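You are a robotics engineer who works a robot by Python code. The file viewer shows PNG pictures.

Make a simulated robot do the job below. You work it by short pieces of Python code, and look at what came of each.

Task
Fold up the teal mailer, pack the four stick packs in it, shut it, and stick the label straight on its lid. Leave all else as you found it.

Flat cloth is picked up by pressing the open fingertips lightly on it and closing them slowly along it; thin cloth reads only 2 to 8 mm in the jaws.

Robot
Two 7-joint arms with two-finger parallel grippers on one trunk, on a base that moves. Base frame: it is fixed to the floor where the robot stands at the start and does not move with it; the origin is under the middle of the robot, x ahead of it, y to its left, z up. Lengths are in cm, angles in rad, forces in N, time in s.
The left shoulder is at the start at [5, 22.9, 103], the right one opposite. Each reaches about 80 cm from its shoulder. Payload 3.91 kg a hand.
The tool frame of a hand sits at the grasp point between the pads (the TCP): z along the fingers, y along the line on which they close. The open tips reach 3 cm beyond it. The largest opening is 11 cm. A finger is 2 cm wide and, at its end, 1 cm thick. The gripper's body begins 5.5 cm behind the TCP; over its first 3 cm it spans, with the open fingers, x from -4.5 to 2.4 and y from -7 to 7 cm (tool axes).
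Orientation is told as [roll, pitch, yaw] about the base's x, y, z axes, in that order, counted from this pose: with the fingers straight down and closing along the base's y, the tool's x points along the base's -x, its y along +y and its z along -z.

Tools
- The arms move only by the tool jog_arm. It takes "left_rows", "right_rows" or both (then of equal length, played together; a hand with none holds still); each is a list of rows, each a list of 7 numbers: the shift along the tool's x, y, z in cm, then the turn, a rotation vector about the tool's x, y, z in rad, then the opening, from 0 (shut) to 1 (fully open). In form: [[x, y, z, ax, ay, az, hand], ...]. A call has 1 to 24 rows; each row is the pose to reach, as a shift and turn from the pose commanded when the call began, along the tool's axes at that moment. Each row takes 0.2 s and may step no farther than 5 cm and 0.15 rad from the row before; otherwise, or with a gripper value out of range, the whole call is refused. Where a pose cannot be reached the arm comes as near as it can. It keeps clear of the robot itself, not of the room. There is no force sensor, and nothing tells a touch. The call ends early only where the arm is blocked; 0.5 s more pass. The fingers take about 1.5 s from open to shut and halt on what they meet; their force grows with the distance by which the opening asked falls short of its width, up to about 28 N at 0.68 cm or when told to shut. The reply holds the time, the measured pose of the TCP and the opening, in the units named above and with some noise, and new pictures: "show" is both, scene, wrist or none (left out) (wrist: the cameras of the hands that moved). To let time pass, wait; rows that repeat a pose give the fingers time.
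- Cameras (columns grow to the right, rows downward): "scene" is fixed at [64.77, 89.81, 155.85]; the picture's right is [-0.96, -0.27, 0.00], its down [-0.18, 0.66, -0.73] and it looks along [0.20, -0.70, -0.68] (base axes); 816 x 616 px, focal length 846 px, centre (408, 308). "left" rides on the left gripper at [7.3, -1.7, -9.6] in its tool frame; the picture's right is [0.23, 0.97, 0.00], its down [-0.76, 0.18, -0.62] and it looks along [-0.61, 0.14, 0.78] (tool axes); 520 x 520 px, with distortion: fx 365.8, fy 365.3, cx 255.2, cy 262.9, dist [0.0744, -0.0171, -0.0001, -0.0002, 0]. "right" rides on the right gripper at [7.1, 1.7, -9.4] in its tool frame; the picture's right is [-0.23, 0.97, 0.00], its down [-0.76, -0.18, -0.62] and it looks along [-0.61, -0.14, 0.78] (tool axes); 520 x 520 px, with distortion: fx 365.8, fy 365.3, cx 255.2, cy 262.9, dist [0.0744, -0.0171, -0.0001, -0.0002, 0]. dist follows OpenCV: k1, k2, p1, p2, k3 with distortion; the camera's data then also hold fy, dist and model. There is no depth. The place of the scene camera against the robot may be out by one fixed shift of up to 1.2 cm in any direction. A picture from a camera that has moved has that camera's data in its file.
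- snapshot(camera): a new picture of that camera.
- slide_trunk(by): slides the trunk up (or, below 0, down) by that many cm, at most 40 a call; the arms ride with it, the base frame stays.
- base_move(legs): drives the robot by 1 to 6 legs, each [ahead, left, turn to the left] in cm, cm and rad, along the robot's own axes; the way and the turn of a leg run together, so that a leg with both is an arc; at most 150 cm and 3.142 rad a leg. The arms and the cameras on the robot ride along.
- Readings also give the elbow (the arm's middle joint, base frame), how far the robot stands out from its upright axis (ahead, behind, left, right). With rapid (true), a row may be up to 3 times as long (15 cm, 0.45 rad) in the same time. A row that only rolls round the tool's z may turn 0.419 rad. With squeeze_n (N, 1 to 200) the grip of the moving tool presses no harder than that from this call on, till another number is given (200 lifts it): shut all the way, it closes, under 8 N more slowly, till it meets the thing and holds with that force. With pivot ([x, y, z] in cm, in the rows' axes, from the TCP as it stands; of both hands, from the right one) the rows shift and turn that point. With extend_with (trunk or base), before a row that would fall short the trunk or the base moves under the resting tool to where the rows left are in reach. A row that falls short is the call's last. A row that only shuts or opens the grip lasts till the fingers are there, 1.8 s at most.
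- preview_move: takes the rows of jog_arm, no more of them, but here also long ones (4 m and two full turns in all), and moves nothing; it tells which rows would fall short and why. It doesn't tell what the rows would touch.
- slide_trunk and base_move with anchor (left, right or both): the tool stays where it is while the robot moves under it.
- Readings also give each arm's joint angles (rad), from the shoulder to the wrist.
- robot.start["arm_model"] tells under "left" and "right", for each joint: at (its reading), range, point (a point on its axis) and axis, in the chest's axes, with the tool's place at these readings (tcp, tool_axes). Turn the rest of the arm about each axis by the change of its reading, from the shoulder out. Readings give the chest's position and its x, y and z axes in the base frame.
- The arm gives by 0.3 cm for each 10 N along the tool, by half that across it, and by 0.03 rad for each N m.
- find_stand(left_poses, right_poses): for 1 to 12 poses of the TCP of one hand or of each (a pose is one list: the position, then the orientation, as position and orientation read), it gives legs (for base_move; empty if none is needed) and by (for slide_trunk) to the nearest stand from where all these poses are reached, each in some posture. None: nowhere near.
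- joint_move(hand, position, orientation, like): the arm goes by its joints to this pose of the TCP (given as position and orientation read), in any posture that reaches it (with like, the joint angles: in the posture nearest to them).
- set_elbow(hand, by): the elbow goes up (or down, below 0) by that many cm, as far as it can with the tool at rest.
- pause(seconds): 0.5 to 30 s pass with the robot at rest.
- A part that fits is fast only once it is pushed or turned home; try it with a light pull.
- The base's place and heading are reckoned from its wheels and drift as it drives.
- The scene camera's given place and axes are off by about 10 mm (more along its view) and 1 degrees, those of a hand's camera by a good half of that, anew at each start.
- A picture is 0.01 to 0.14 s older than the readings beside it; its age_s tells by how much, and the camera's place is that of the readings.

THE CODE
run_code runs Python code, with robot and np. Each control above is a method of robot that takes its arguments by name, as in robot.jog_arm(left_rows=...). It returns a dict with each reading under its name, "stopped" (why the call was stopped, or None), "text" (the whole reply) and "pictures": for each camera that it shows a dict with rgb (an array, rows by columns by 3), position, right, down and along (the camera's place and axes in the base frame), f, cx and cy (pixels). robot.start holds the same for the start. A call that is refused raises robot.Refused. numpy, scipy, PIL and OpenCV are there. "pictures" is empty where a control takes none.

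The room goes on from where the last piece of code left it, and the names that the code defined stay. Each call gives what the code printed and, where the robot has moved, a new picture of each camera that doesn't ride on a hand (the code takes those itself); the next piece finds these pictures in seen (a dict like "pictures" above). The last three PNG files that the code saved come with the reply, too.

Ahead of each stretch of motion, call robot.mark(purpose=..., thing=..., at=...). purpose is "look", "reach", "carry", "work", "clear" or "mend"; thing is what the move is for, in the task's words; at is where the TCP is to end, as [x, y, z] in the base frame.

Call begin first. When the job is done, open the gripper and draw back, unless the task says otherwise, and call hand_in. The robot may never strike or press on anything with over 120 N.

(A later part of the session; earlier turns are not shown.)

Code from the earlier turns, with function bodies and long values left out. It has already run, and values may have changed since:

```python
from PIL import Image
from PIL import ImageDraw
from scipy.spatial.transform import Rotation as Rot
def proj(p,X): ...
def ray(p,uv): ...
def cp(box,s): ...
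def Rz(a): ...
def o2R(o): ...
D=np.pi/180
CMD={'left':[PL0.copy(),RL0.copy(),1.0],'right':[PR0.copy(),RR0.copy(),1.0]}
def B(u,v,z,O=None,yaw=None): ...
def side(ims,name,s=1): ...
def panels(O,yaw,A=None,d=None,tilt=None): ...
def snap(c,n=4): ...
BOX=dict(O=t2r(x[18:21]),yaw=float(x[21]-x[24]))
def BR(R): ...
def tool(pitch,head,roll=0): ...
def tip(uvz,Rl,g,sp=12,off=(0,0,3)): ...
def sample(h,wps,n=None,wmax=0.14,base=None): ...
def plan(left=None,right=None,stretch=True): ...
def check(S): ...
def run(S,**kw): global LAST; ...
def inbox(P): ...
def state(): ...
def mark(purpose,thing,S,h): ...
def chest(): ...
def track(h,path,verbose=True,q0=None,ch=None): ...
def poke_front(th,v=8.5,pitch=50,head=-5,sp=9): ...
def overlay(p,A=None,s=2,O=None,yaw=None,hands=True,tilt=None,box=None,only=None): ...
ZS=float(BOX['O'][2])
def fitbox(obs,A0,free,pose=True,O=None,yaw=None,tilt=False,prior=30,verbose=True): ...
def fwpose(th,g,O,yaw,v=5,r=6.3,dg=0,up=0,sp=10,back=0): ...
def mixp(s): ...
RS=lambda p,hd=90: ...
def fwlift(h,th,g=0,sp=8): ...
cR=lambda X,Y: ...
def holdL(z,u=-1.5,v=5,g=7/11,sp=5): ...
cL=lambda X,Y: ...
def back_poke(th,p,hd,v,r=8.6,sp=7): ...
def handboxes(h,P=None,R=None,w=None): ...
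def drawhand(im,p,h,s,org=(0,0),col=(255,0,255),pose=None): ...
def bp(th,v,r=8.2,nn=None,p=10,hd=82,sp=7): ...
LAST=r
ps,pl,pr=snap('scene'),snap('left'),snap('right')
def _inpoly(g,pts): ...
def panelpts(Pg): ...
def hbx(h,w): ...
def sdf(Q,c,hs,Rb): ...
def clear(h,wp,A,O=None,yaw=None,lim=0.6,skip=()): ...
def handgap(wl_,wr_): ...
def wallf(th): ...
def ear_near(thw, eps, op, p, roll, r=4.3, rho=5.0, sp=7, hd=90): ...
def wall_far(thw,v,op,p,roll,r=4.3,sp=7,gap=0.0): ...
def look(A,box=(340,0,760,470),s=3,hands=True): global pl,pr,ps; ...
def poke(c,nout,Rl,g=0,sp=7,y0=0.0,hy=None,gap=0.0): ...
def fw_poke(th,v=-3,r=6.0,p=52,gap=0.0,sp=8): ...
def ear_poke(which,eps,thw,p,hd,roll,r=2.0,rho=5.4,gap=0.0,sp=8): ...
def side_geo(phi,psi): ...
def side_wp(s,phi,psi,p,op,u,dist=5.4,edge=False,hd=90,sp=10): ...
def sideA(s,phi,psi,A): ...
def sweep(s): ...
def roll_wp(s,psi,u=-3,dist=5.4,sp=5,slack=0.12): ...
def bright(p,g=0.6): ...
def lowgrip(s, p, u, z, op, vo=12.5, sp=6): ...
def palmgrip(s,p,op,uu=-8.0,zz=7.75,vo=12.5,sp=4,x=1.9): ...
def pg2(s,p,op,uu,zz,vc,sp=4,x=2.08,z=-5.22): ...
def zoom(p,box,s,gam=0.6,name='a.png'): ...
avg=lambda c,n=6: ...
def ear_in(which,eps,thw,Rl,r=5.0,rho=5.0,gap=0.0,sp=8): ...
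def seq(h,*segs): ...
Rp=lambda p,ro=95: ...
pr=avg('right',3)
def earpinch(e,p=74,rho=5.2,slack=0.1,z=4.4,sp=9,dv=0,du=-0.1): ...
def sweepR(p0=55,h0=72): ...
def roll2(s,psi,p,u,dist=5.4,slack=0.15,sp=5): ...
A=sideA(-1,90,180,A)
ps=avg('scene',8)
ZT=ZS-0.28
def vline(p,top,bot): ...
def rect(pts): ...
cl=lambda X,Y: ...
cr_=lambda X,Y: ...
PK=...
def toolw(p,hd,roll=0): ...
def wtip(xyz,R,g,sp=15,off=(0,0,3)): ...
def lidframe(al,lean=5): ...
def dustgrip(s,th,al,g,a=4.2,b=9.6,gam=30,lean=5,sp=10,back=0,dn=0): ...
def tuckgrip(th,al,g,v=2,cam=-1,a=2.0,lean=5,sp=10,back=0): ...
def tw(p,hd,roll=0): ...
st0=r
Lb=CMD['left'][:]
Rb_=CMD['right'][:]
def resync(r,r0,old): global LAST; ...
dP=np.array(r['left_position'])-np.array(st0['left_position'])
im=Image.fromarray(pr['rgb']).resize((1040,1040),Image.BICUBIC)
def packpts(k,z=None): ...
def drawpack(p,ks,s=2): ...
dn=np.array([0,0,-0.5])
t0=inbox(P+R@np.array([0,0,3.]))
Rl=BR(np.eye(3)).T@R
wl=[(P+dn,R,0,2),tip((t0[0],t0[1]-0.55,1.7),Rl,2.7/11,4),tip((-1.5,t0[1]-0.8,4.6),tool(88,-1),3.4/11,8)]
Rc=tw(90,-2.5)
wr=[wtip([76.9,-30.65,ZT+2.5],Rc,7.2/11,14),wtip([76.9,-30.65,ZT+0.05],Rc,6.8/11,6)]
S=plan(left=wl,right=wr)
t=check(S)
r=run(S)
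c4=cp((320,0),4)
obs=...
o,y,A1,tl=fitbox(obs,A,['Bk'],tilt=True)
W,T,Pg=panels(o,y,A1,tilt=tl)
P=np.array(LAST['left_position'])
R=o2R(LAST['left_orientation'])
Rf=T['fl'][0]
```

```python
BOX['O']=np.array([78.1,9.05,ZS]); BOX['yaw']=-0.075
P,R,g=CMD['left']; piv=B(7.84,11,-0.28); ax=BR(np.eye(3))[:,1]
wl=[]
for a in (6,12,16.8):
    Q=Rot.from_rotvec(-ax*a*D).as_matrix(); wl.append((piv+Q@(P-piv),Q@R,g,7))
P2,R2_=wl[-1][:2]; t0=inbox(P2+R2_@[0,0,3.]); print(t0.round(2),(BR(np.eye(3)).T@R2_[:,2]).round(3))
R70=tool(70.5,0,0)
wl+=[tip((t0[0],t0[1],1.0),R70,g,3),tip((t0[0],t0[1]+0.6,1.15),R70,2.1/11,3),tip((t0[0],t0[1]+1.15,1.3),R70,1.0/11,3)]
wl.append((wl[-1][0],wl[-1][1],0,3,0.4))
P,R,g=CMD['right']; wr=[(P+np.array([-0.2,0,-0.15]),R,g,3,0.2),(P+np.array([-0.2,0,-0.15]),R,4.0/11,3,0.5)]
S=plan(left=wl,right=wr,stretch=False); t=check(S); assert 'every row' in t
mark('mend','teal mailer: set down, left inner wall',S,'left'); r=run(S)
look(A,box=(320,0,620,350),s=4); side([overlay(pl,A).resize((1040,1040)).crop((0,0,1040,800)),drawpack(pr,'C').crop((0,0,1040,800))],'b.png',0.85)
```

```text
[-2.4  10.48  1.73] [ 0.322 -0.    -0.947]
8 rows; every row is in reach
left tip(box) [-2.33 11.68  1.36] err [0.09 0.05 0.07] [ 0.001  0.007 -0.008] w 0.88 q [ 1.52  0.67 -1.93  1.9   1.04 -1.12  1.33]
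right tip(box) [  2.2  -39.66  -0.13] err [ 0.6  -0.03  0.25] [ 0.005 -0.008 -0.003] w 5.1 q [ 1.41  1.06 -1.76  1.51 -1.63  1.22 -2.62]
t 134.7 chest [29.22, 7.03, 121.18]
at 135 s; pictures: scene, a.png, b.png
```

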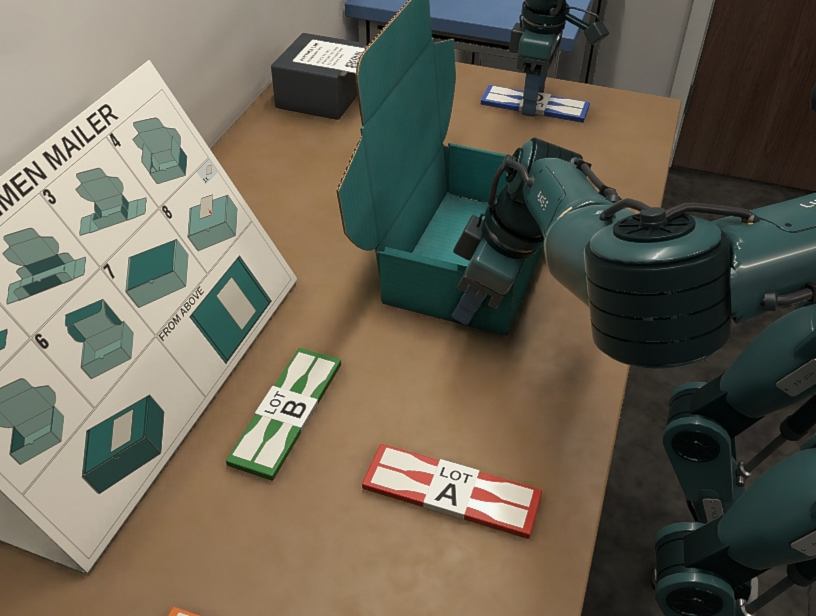

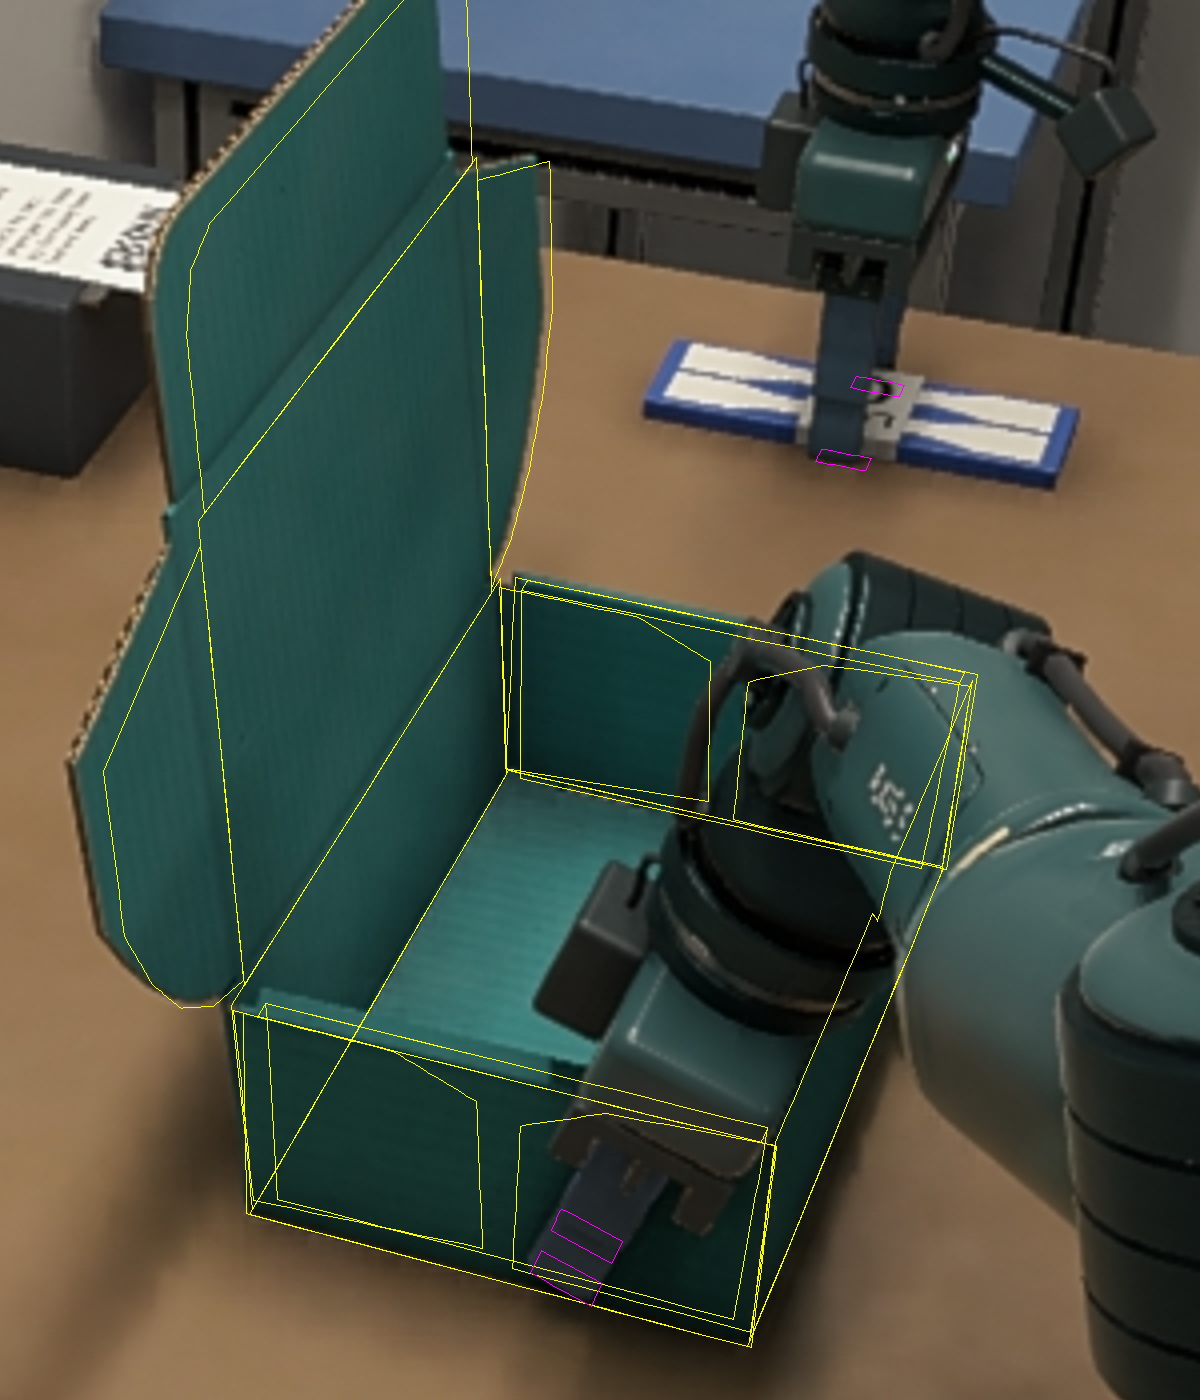

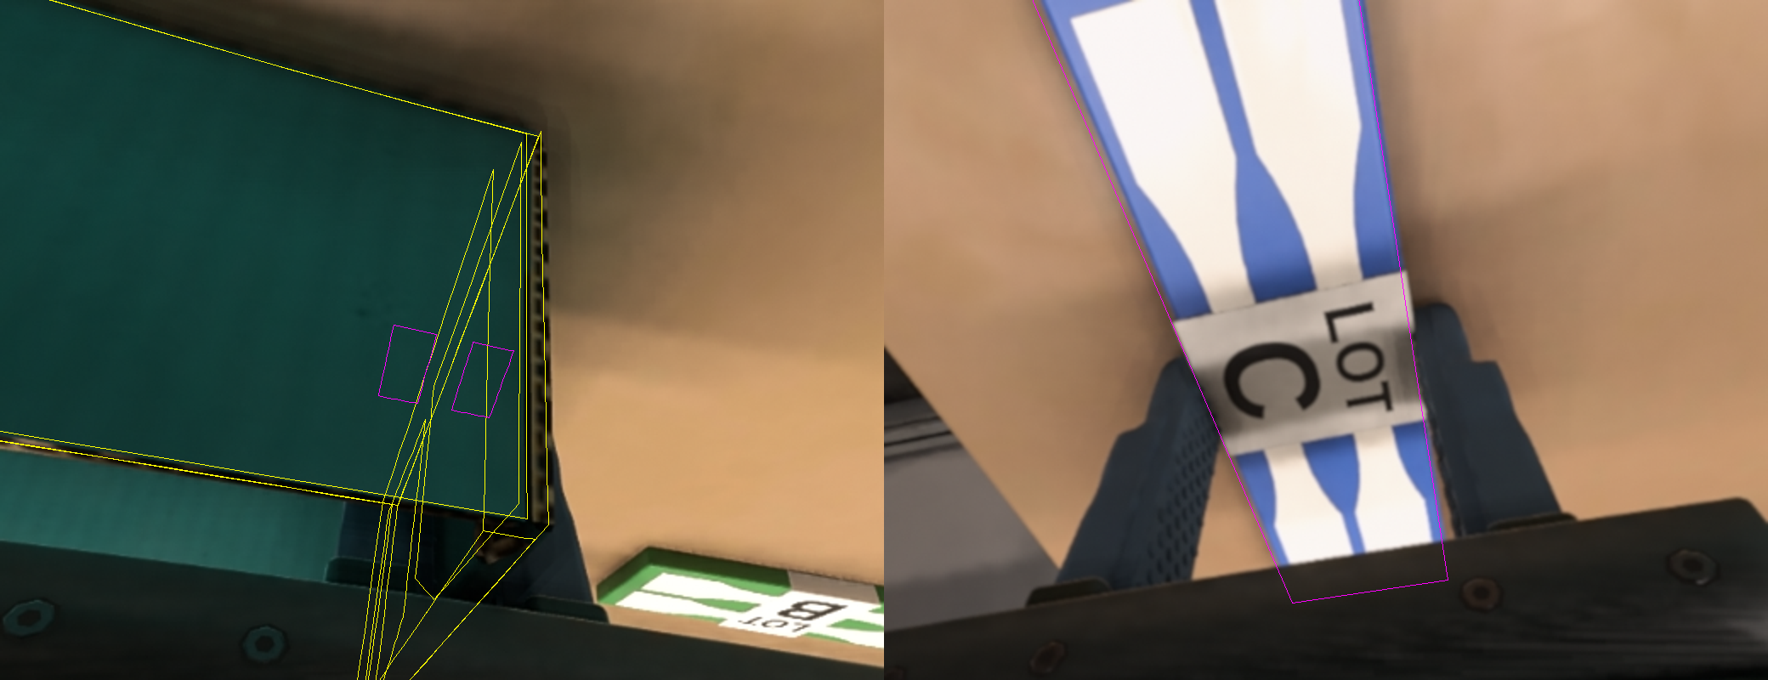

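```python
R71=tool(71.5,0,0)
S=plan(left=[tip((-2.25,11.66,0.6),R71,0,2.5,0.4),tip((-2.2,11.66,-0.7),R71,0,2.5)])
mark('work','teal mailer: left inner wall',S,'left'); r=run(S,squeeze_n=11)
pl=avg('left',4); im=overlay(pl,A).resize((1040,1040)); side([zoom(pl,(150,200,390,400),4,0.5,None)],'b.png',1)
```

```text
Traceback (most recent call last):
  File "code99", line 2, in <module>
    S=plan(left=[tip((-2.25,11.66,0.6),R71,0,2.5,0.4),tip((-2.2,11.66,-0.7),R71,0,2.5)])
                 ~~~^^^^^^^^^^^^^^^^^^^^^^^^^^^^^^^^^
  File "code14", line 22, in tip
    R=BR(Rl); return (B(*uvz)-R@np.array(off,float),R,g,sp)
                              ~^~~~~~~~~~~~~~~~~~~~
ValueError: matmul: Input operand 1 does not have enough dimensions (has 0, gufunc core with signature (n?,k),(k,m?)->(n?,m?) requires 1)
at 135 s; pictures: none, as the robot has not moved
```

```python
S=plan(left=[tip((-2.25,11.66,0.6),R71,0,2.5)+(0.4,),tip((-2.2,11.66,-0.7),R71,0,2.5)])
mark('work','teal mailer: left inner wall',S,'left'); r=run(S,squeeze_n=11)
pl0=pl; pl=avg('left',4); side([zoom(pl0,(190,240,370,380),5,0.45,None),zoom(pl,(190,240,370,380),5,0.45,None)],'b.png',1)
```

```text
left tip(box) [-2.02 11.84  0.75] err [0.16 0.18 1.44] [ 0.    -0.011 -0.01 ] w 0.89 q [ 1.5   0.66 -1.92  1.88  1.04 -1.1   1.32]
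right tip(box) [  2.   -39.72  -0.17] err [ 0.38 -0.07  0.21] [ 0.005 -0.012 -0.001] w 5.1 q [ 1.41  1.06 -1.76  1.51 -1.63  1.22 -2.62]
t 136.0 chest [29.06, 7.08, 121.18]
at 136 s; pictures: scene, b.png
```

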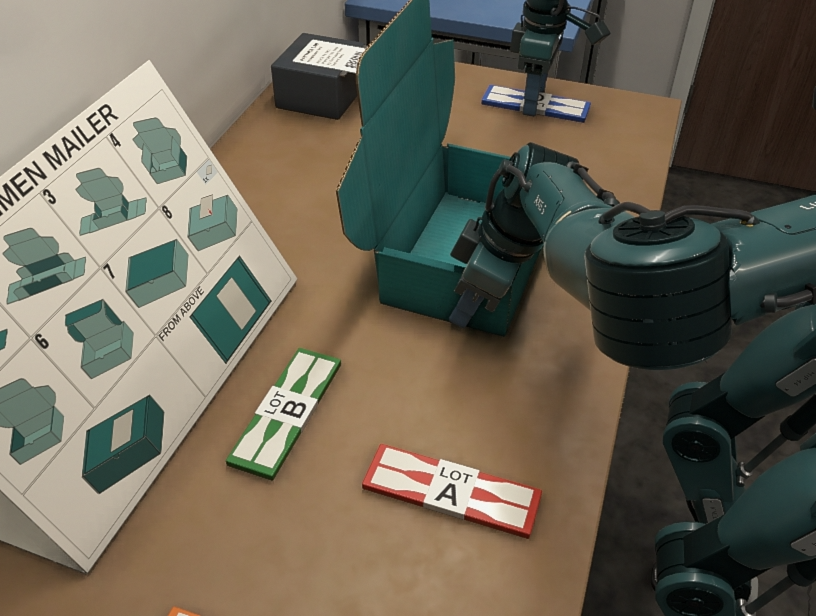

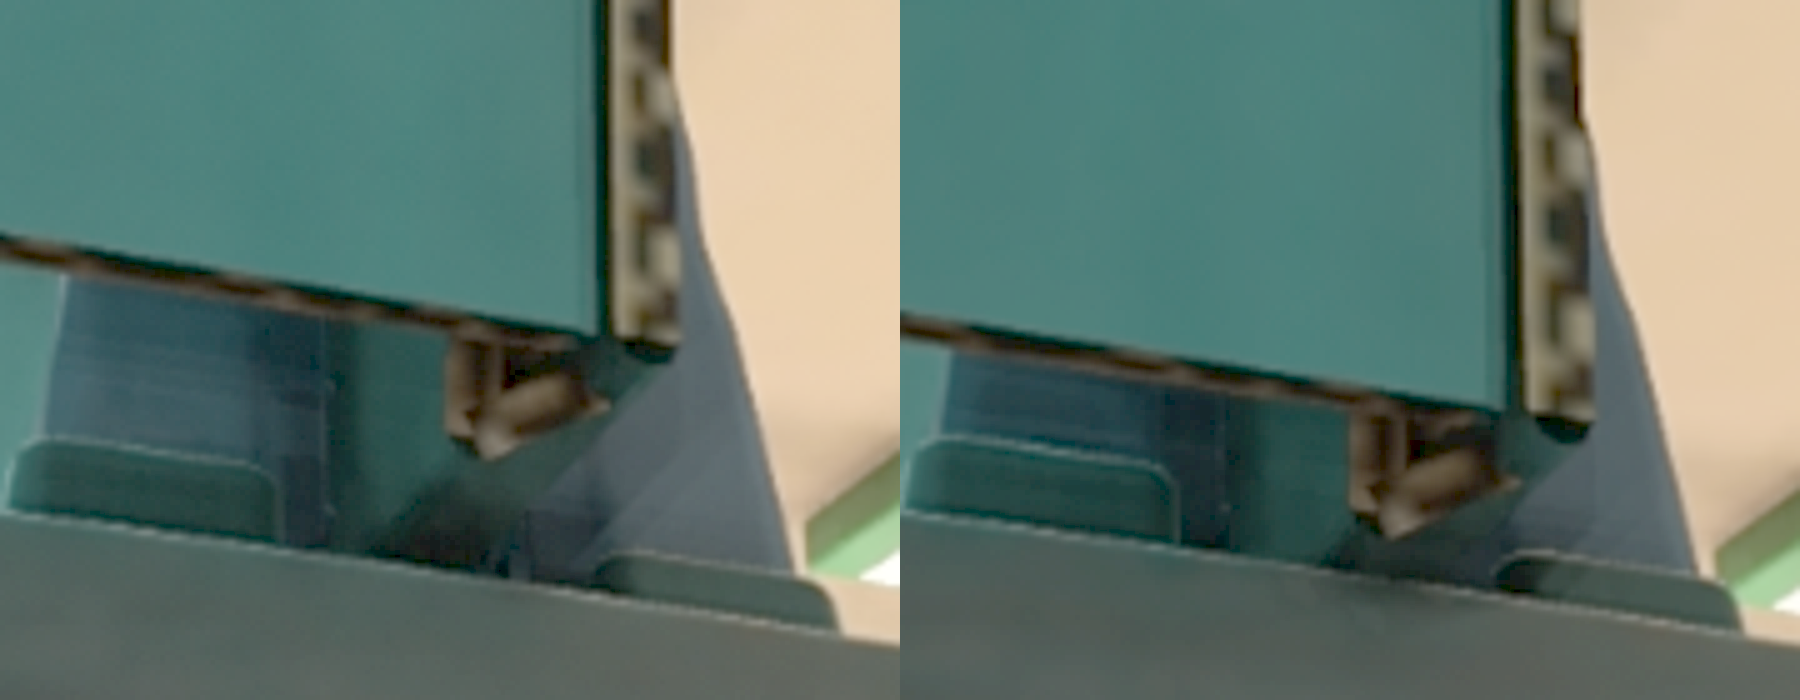

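```python
ps=avg('scene',12)
side([zoom(ps,(365,232,425,292),14,0.55,None),zoom(ps,(432,135,492,215),10,0.55,None)],'a.png',1)
zoom(ps,(325,0,545,345),4,0.65,'b.png')
print(ps['position'])
```

```text
[ 63.639  90.531 155.453]
at 136 s; pictures: a.png, b.png
```

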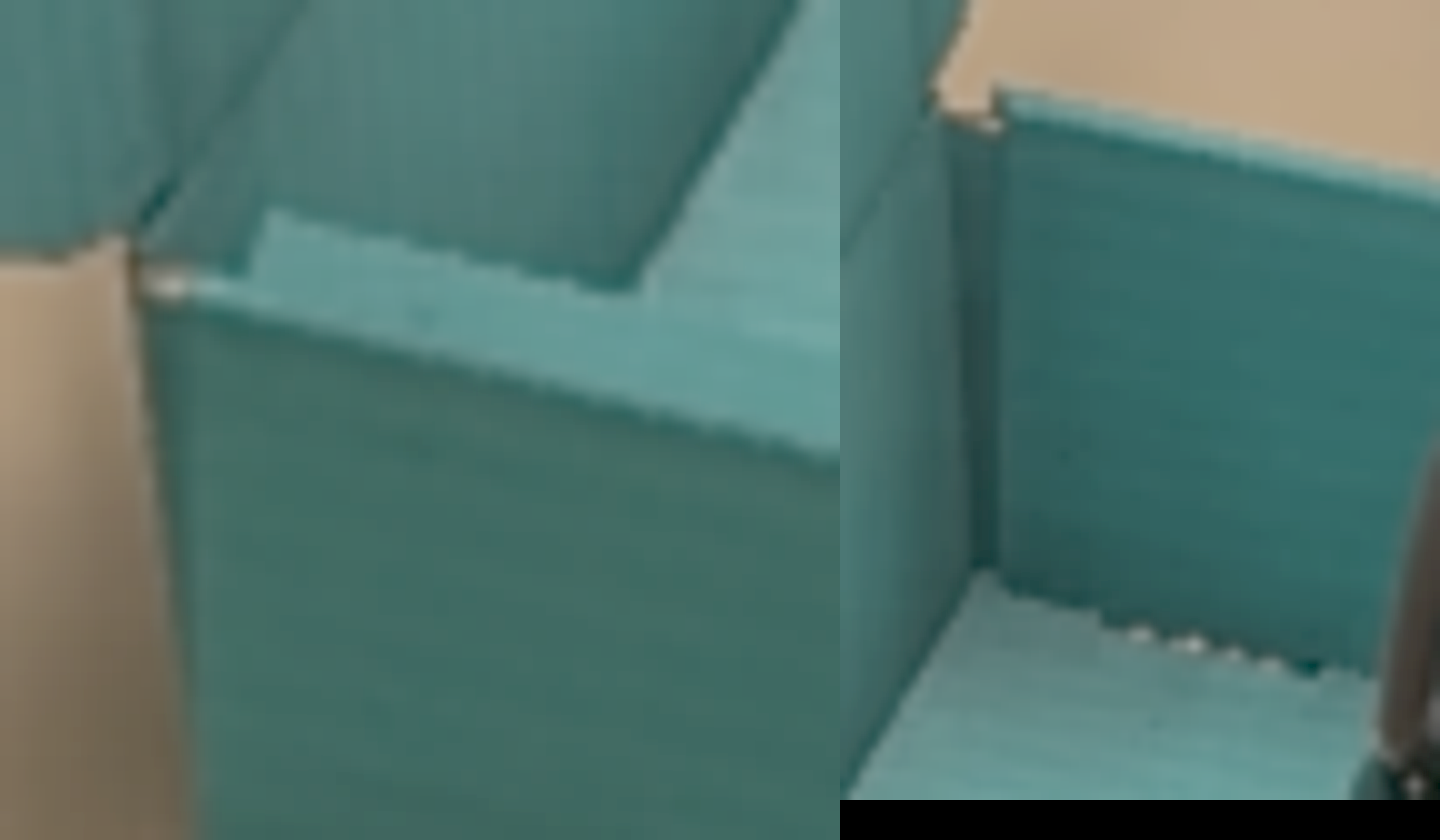

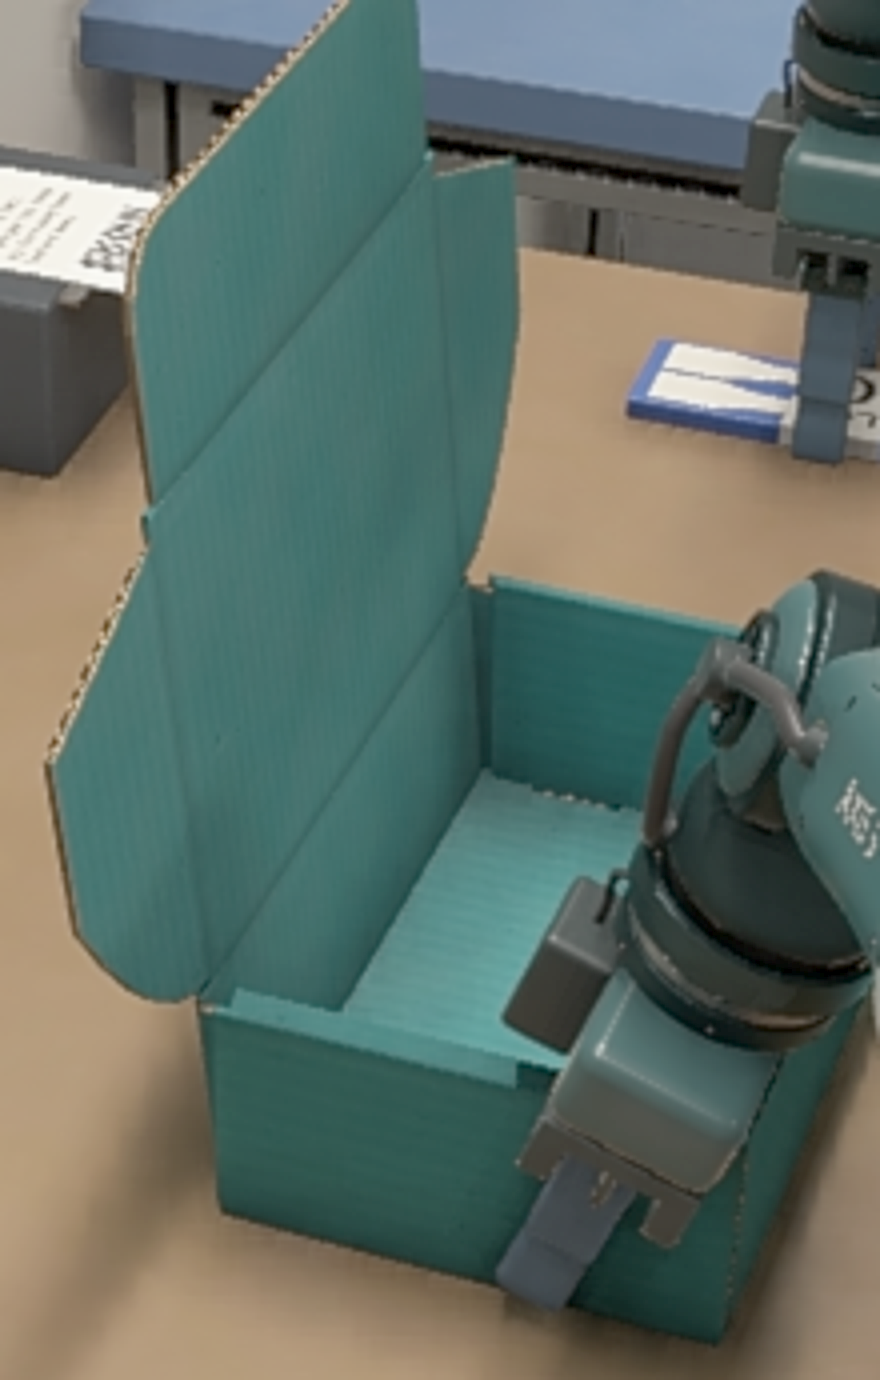

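```python
P,R,g=CMD['left']
S={'left':[(P+np.array([0,0,-0.1]),R,0),(P+np.array([0,0,-0.2]),R,0),(P+np.array([0,0,-0.2]),R,0)]}
mark('work','teal mailer: left inner wall',S,'left'); r=run(S,squeeze_n=6)
pl0=pl; pl=avg('left',4); side([zoom(pl0,(190,240,370,380),5,0.45,None),zoom(pl,(190,240,370,380),5,0.45,None)],'b.png',1)
```

```text
left tip(box) [-1.95 11.66  0.65] err [ 0.22 -0.01  1.55] [ 0.    -0.01  -0.008] w 0.89 q [ 1.49  0.66 -1.92  1.87  1.04 -1.1   1.31]
right tip(box) [  1.99 -39.71  -0.14] err [ 0.37 -0.06  0.24] [ 0.005 -0.012 -0.001] w 5.1 q [ 1.41  1.06 -1.76  1.51 -1.63  1.22 -2.62]
t 136.7 chest [29.04, 7.07, 121.17]
at 137 s; pictures: scene, b.png
```

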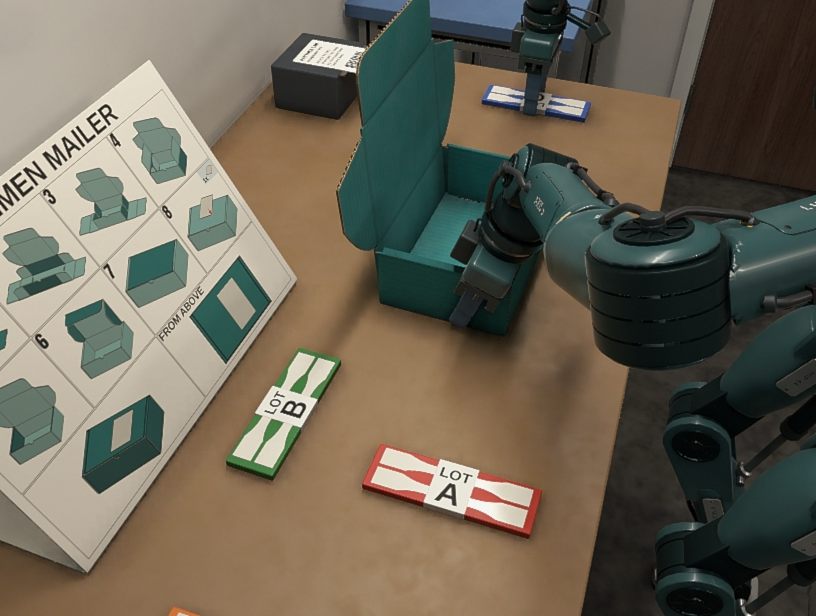

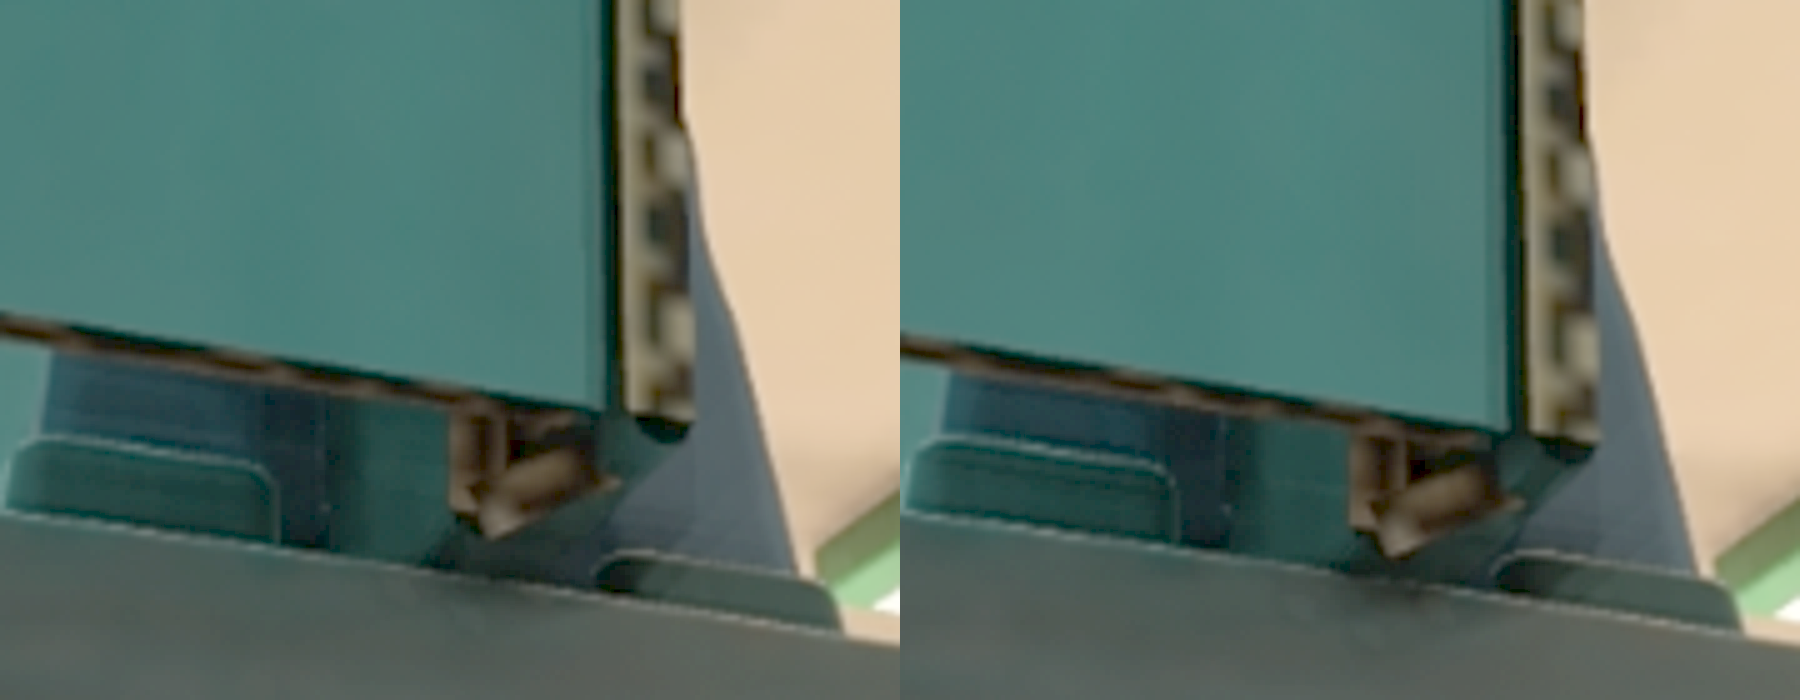

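```python
P=np.array(LAST['left_position']); R=o2R(LAST['left_orientation'])
def tool_pt(p,uv,y):
    o_=R.T@(p['position']-P); d_=R.T@ray(p,np.array(uv)); return o_+d_*(y-o_[1])/d_[1]
cz=lambda X,Y:((X-900)/5+190-.5,Y/5+240-.5)
for nm,q,y in (('outer top out',cz(1598,442),0.445),('outer top in',cz(1530,435),0.16),('inner wall top in',cz(1352,527),-0.445),('spine top inner',cz(1393,557),-0.22),('spine top outer',cz(1525,503),0.36),('front wall top',cz(1400,415),-0.25)):
    X=tool_pt(pl,q,y); print(nm,X.round(2),'box',inbox(P+R@X).round(2))
print('cam',(R.T@(pl['position']-P)).round(2))
o_=R.T@(pl['position']-P); d_=R.T@ray(pl,np.array(cz(1390,572))); print('rail edge ray',[(o_+d_*(z-o_[2])/d_[2]).round(2) for z in (-6,-5.5,-5)])
zoom(pl,(0,0,520,520),2,0.55,'b.png')
```

```text
outer top out [ 3.27  0.44 -5.57] box [-7.84 12.14  7.69]
outer top in [ 3.31  0.16 -5.64] box [-7.9  11.86  7.74]
inner wall top in [ 3.05 -0.45 -5.96] box [-7.76 11.25  8.13]
spine top inner [ 2.81 -0.22 -5.87] box [-7.51 11.47  8.12]
spine top outer [ 2.75  0.36 -5.46] box [-7.32 12.05  7.75]
front wall top [ 3.11 -0.25 -5.46] box [-7.66 11.45  7.63]
cam [  7.94  -2.07 -10.05]
rail edge ray [array([ 2.89, -0.26, -6.  ]), array([ 2.27, -0.04, -5.5 ]), array([ 1.64,  0.18, -5.  ])]
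at 137 s; pictures: b.png
```

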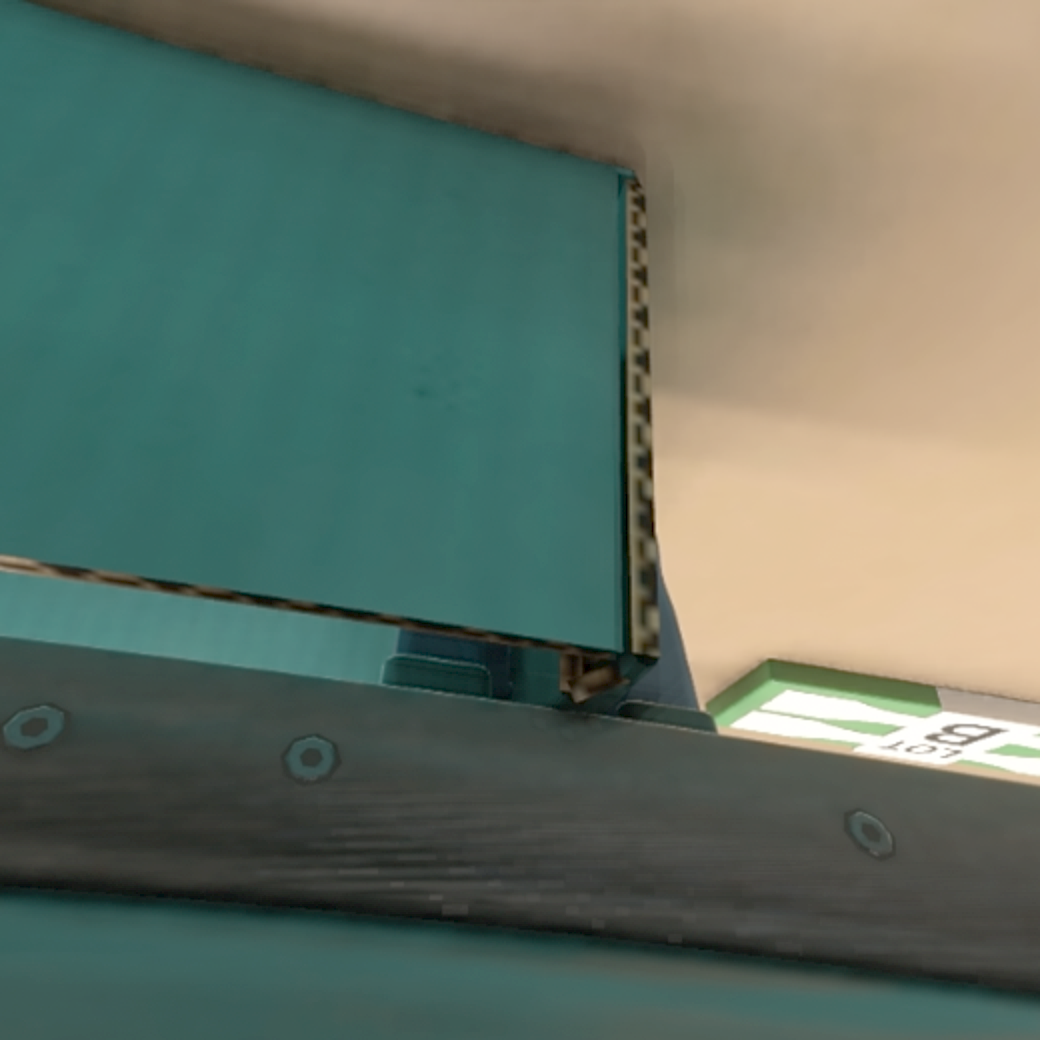

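```python
P,R,g=CMD['left']; piv=P+R@np.array([2.4,0,-5.5]); ax=BR(np.eye(3))[:,1]
Q=Rot.from_rotvec(-ax*2.0*D).as_matrix(); P2=piv+Q@(P-piv)+np.array([0,0,0.1])
S={'left':[(P+np.array([0,0,0.1]),R,1.0/11),(P2,Q@R,1.05/11),(P2,Q@R,1.05/11)]}
mark('work','teal mailer: left inner wall',S,'left'); r=run(S,squeeze_n=200)
pl0=pl; pl=avg('left',4); side([zoom(pl0,(190,240,370,380),5,0.45,None),zoom(pl,(190,240,370,380),5,0.45,None)],'b.png',1)
```

```text
left tip(box) [-1.94 11.59  0.48] err [ 0.07 -0.04  1.12] [-0.009  0.023 -0.004] w 1.13 q [ 1.5   0.65 -1.95  1.87  1.04 -1.08  1.33]
right tip(box) [  2.03 -39.7   -0.14] err [ 0.42 -0.06  0.24] [ 0.006 -0.01  -0.004] w 5.1 q [ 1.41  1.06 -1.76  1.51 -1.63  1.22 -2.62]
t 137.5 chest [29.11, 7.1, 121.17]
at 138 s; pictures: scene, b.png
```

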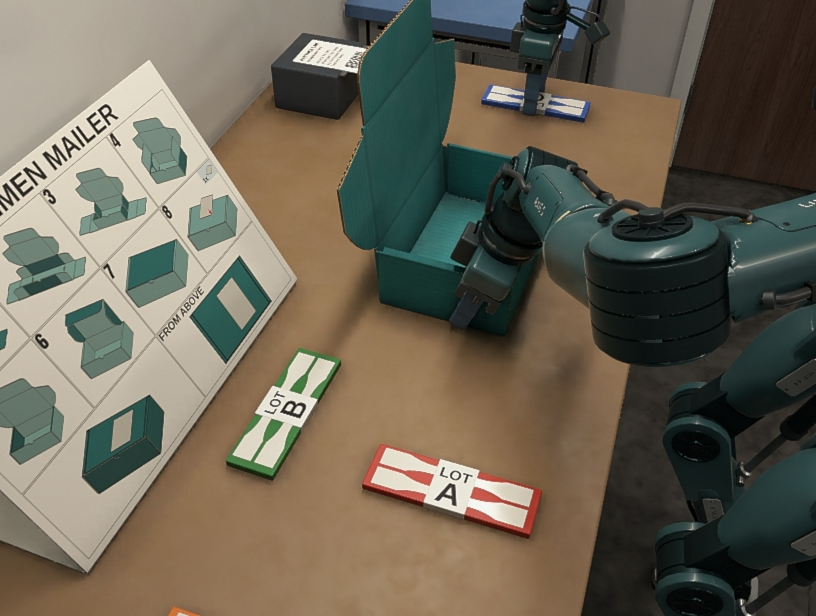

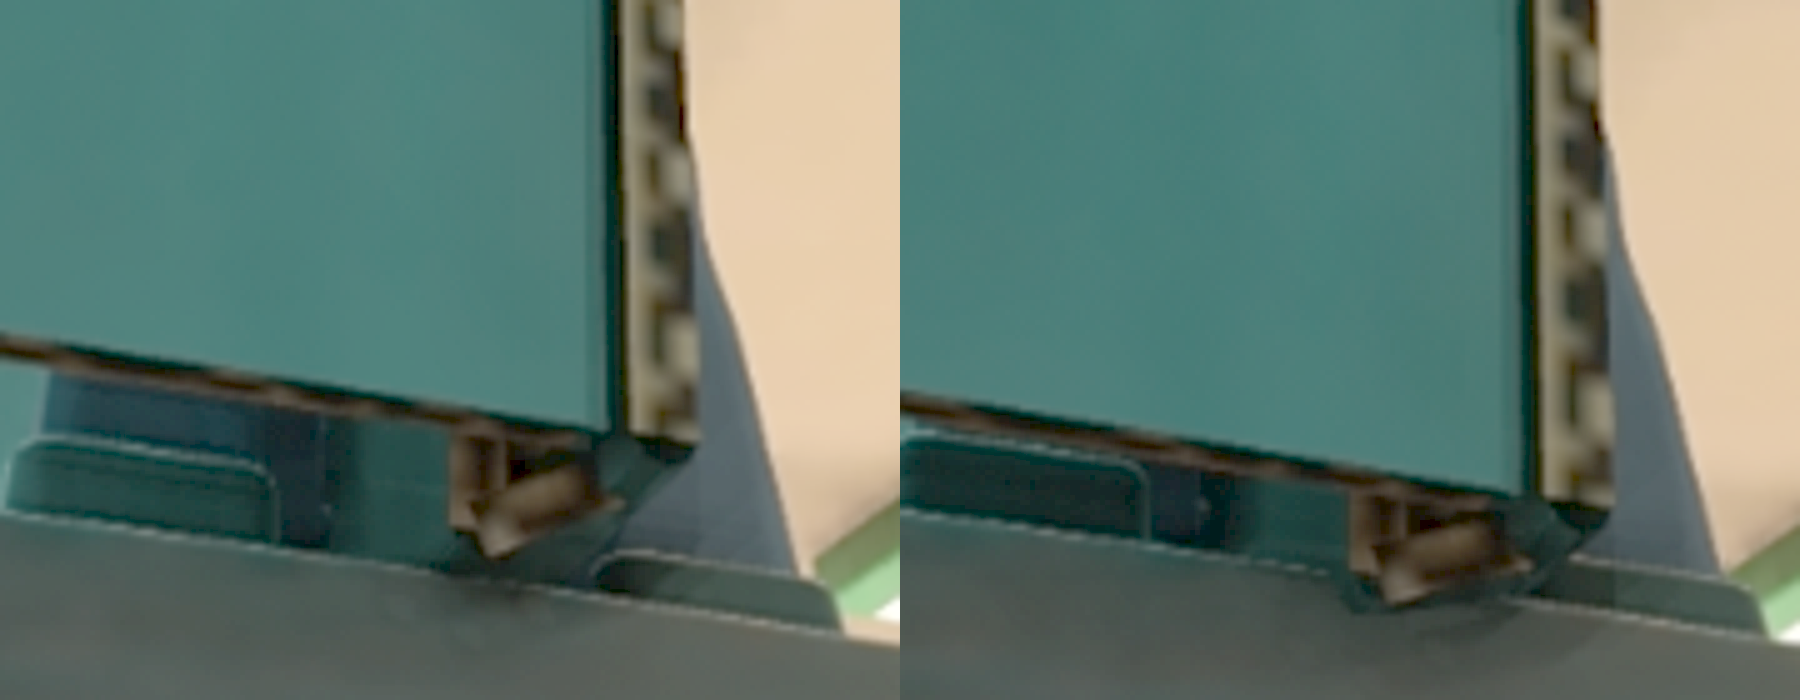

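```python
P,R,g=CMD['left']; vv=BR(np.eye(3))[:,1]
# the palm stays on the strip while the jaws open, then it lifts off
S={'left':[(P,R,2.2/11),(P+np.array([0,0,0.5]),R,3.0/11),(P+np.array([0,0,1.2]),R,3.0/11),(P+np.array([0,0,1.9]),R,3.0/11)]}
mark('clear','teal mailer: left inner wall',S,'left'); r=run(S)
pl0=pl; pl=avg('left',4); side([zoom(pl0,(190,240,370,380),5,0.45,None),zoom(pl,(190,240,370,380),5,0.45,None)],'b.png',1)
ps=avg('scene',8); zoom(ps,(345,130,565,345),5,0.65,'a.png')
```

```text
left tip(box) [-1.83 11.85  1.28] err [0.15 0.21 0.  ] [-0.007  0.003 -0.005] w 2.98 q [ 1.52  0.67 -1.94  1.9   1.03 -1.09  1.34]
right tip(box) [  2.1  -39.69  -0.03] err [ 0.5  -0.05  0.35] [ 0.006 -0.008 -0.004] w 5.1 q [ 1.41  1.06 -1.76  1.51 -1.63  1.22 -2.62]
t 139.3 chest [29.1, 6.95, 121.34]
at 139 s; pictures: scene, b.png, a.png
```

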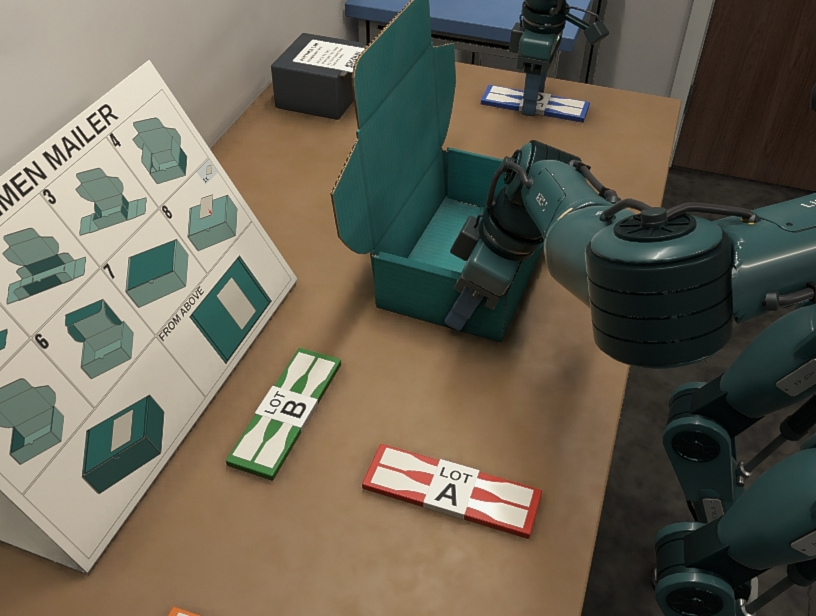

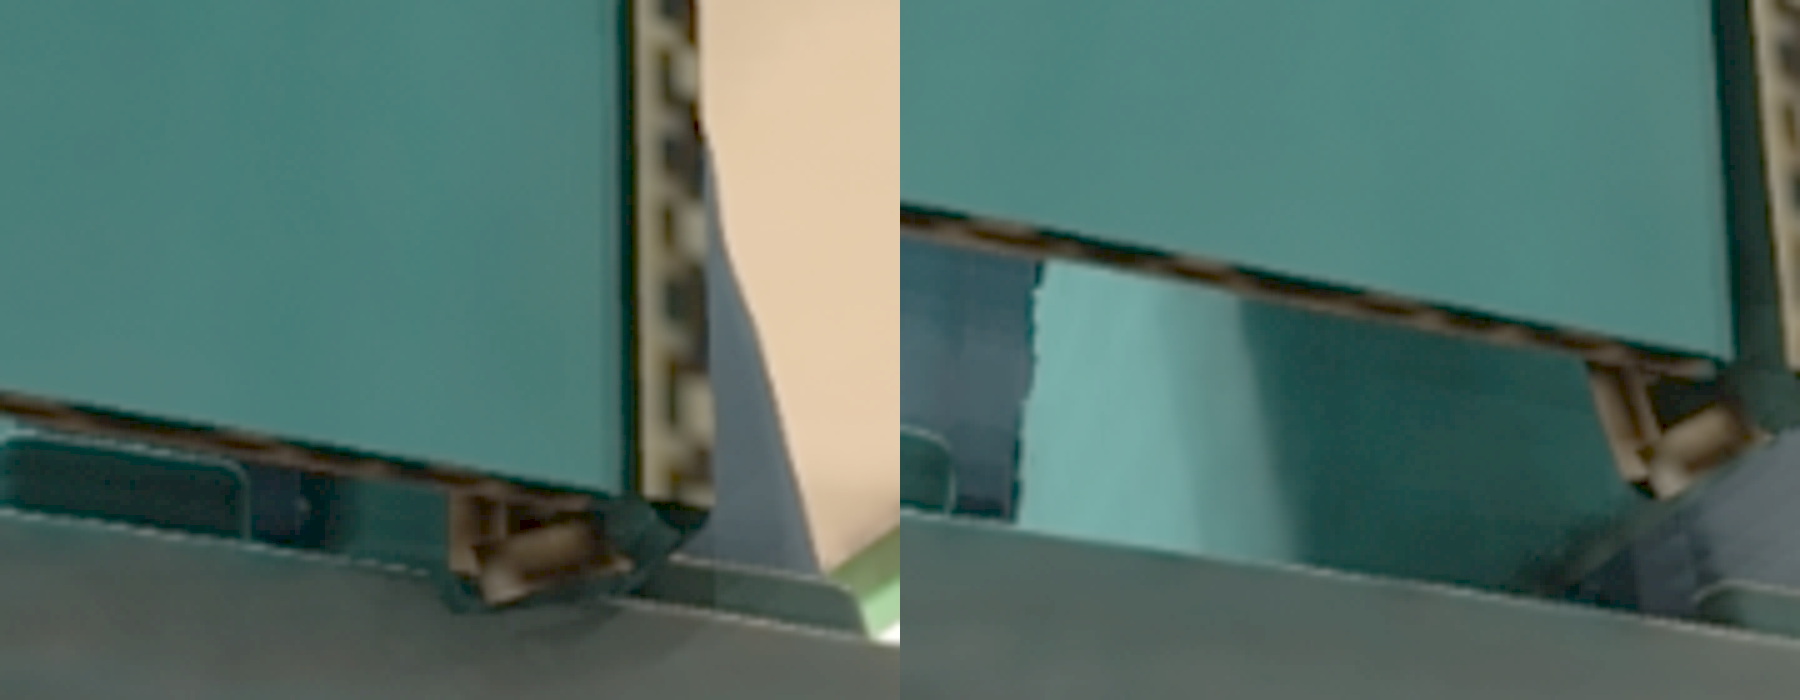

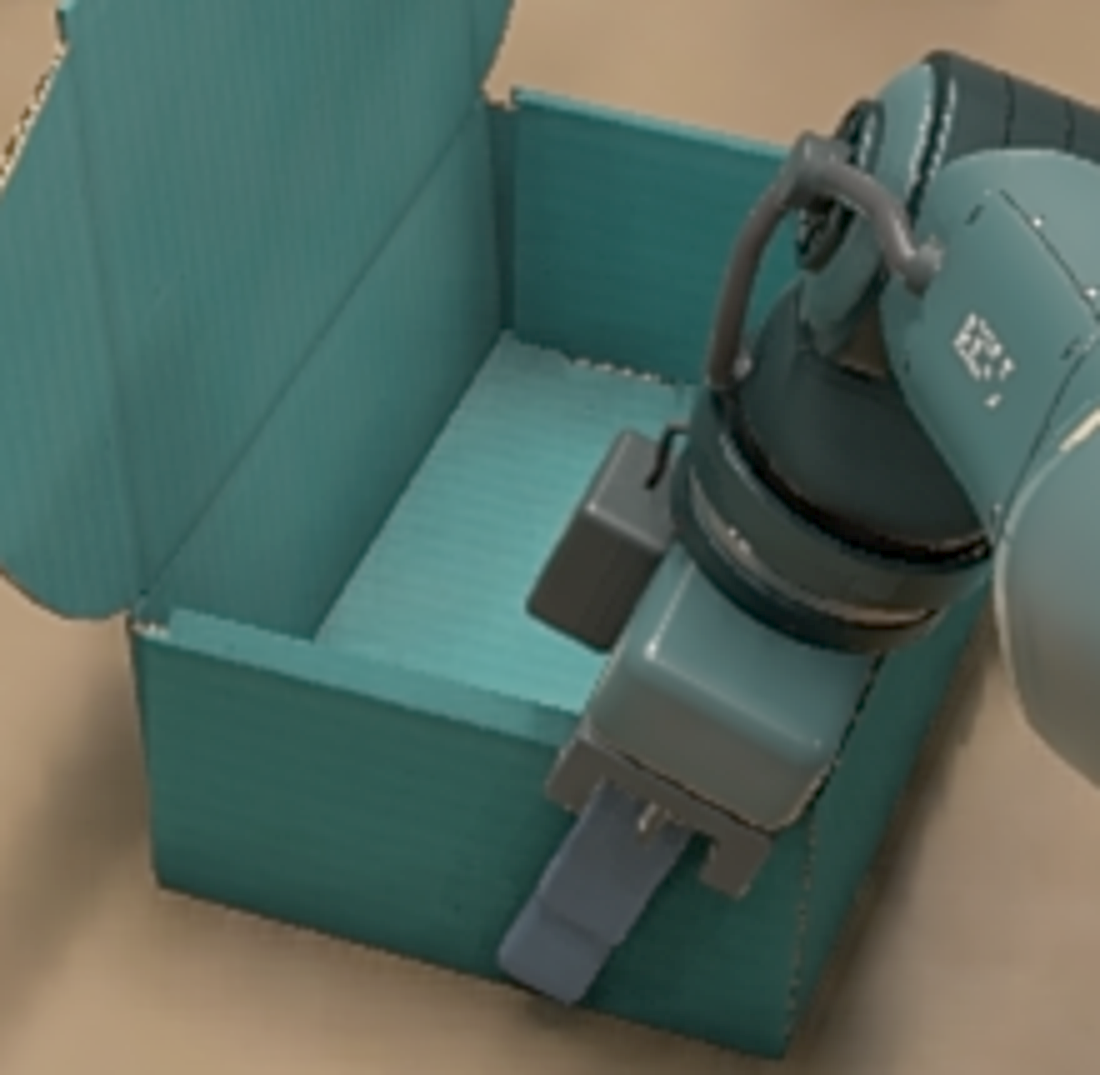

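```python
P,R,g=CMD['left']
S={'left':[(P+np.array([0,0,0.05]),R,0)]}
mark('mend','teal mailer: left inner wall',S,'left'); r=run(S,squeeze_n=9)
pl0=avg('left',4)
if r['left_gripper_width']<0.99:
    P,R,g=CMD['left']; E=inbox(P+R@np.array([2.4,0,-5.5])); print('rail edge',E.round(2))
    re_=lambda p,du,z,sp:tip((E[0]+du,E[1],z),tool(p,0,0),0,sp,off=(2.4,0,-5.5))
    S=plan(left=[re_(68,0.05,6.9,3),re_(63,0.15,6.2,2.5),re_(59.5,0.2,5.85,2.5)])
    mark('work','teal mailer: left inner wall',S,'left'); r=run(S)
    P=np.array(r['left_position']); R=o2R(r['left_orientation']); print('rail edge',inbox(P+R@np.array([2.4,0,-5.5])).round(2))
pl=avg('left',4); side([zoom(pl0,(190,240,370,380),5,0.45,None),zoom(pl,(190,240,370,380),5,0.45,None)],'b.png',1)
```

```text
left tip(box) [-1.82 11.89  1.28] err [ 0.15  0.22 -0.05] [ 0.002  0.002 -0.005] w 0.88 q [ 1.52  0.67 -1.94  1.9   1.02 -1.1   1.34]
right tip(box) [  2.1  -39.67  -0.05] err [ 0.5  -0.03  0.33] [ 0.006 -0.008 -0.004] w 5.1 q [ 1.41  1.06 -1.76  1.51 -1.63  1.22 -2.62]
t 141.3 chest [29.1, 6.95, 121.34]
rail edge [-7.17 11.66  8.45]
left tip(box) [-0.84 11.63  1.17] err [-0.15  0.    1.48] [-0.002  0.04  -0.01 ] w 0.94 q [ 1.47  0.68 -1.94  1.94  0.8  -1.08  1.46]
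right tip(box) [  1.99 -39.72  -0.15] err [ 0.37 -0.07  0.23] [ 0.004 -0.014 -0.001] w 5.1 q [ 1.41  1.06 -1.76  1.51 -1.63  1.22 -2.62]
t 142.7 chest [28.68, 6.98, 121.25]
rail edge [-6.98 11.72  7.52]
at 143 s; pictures: scene, b.png
```

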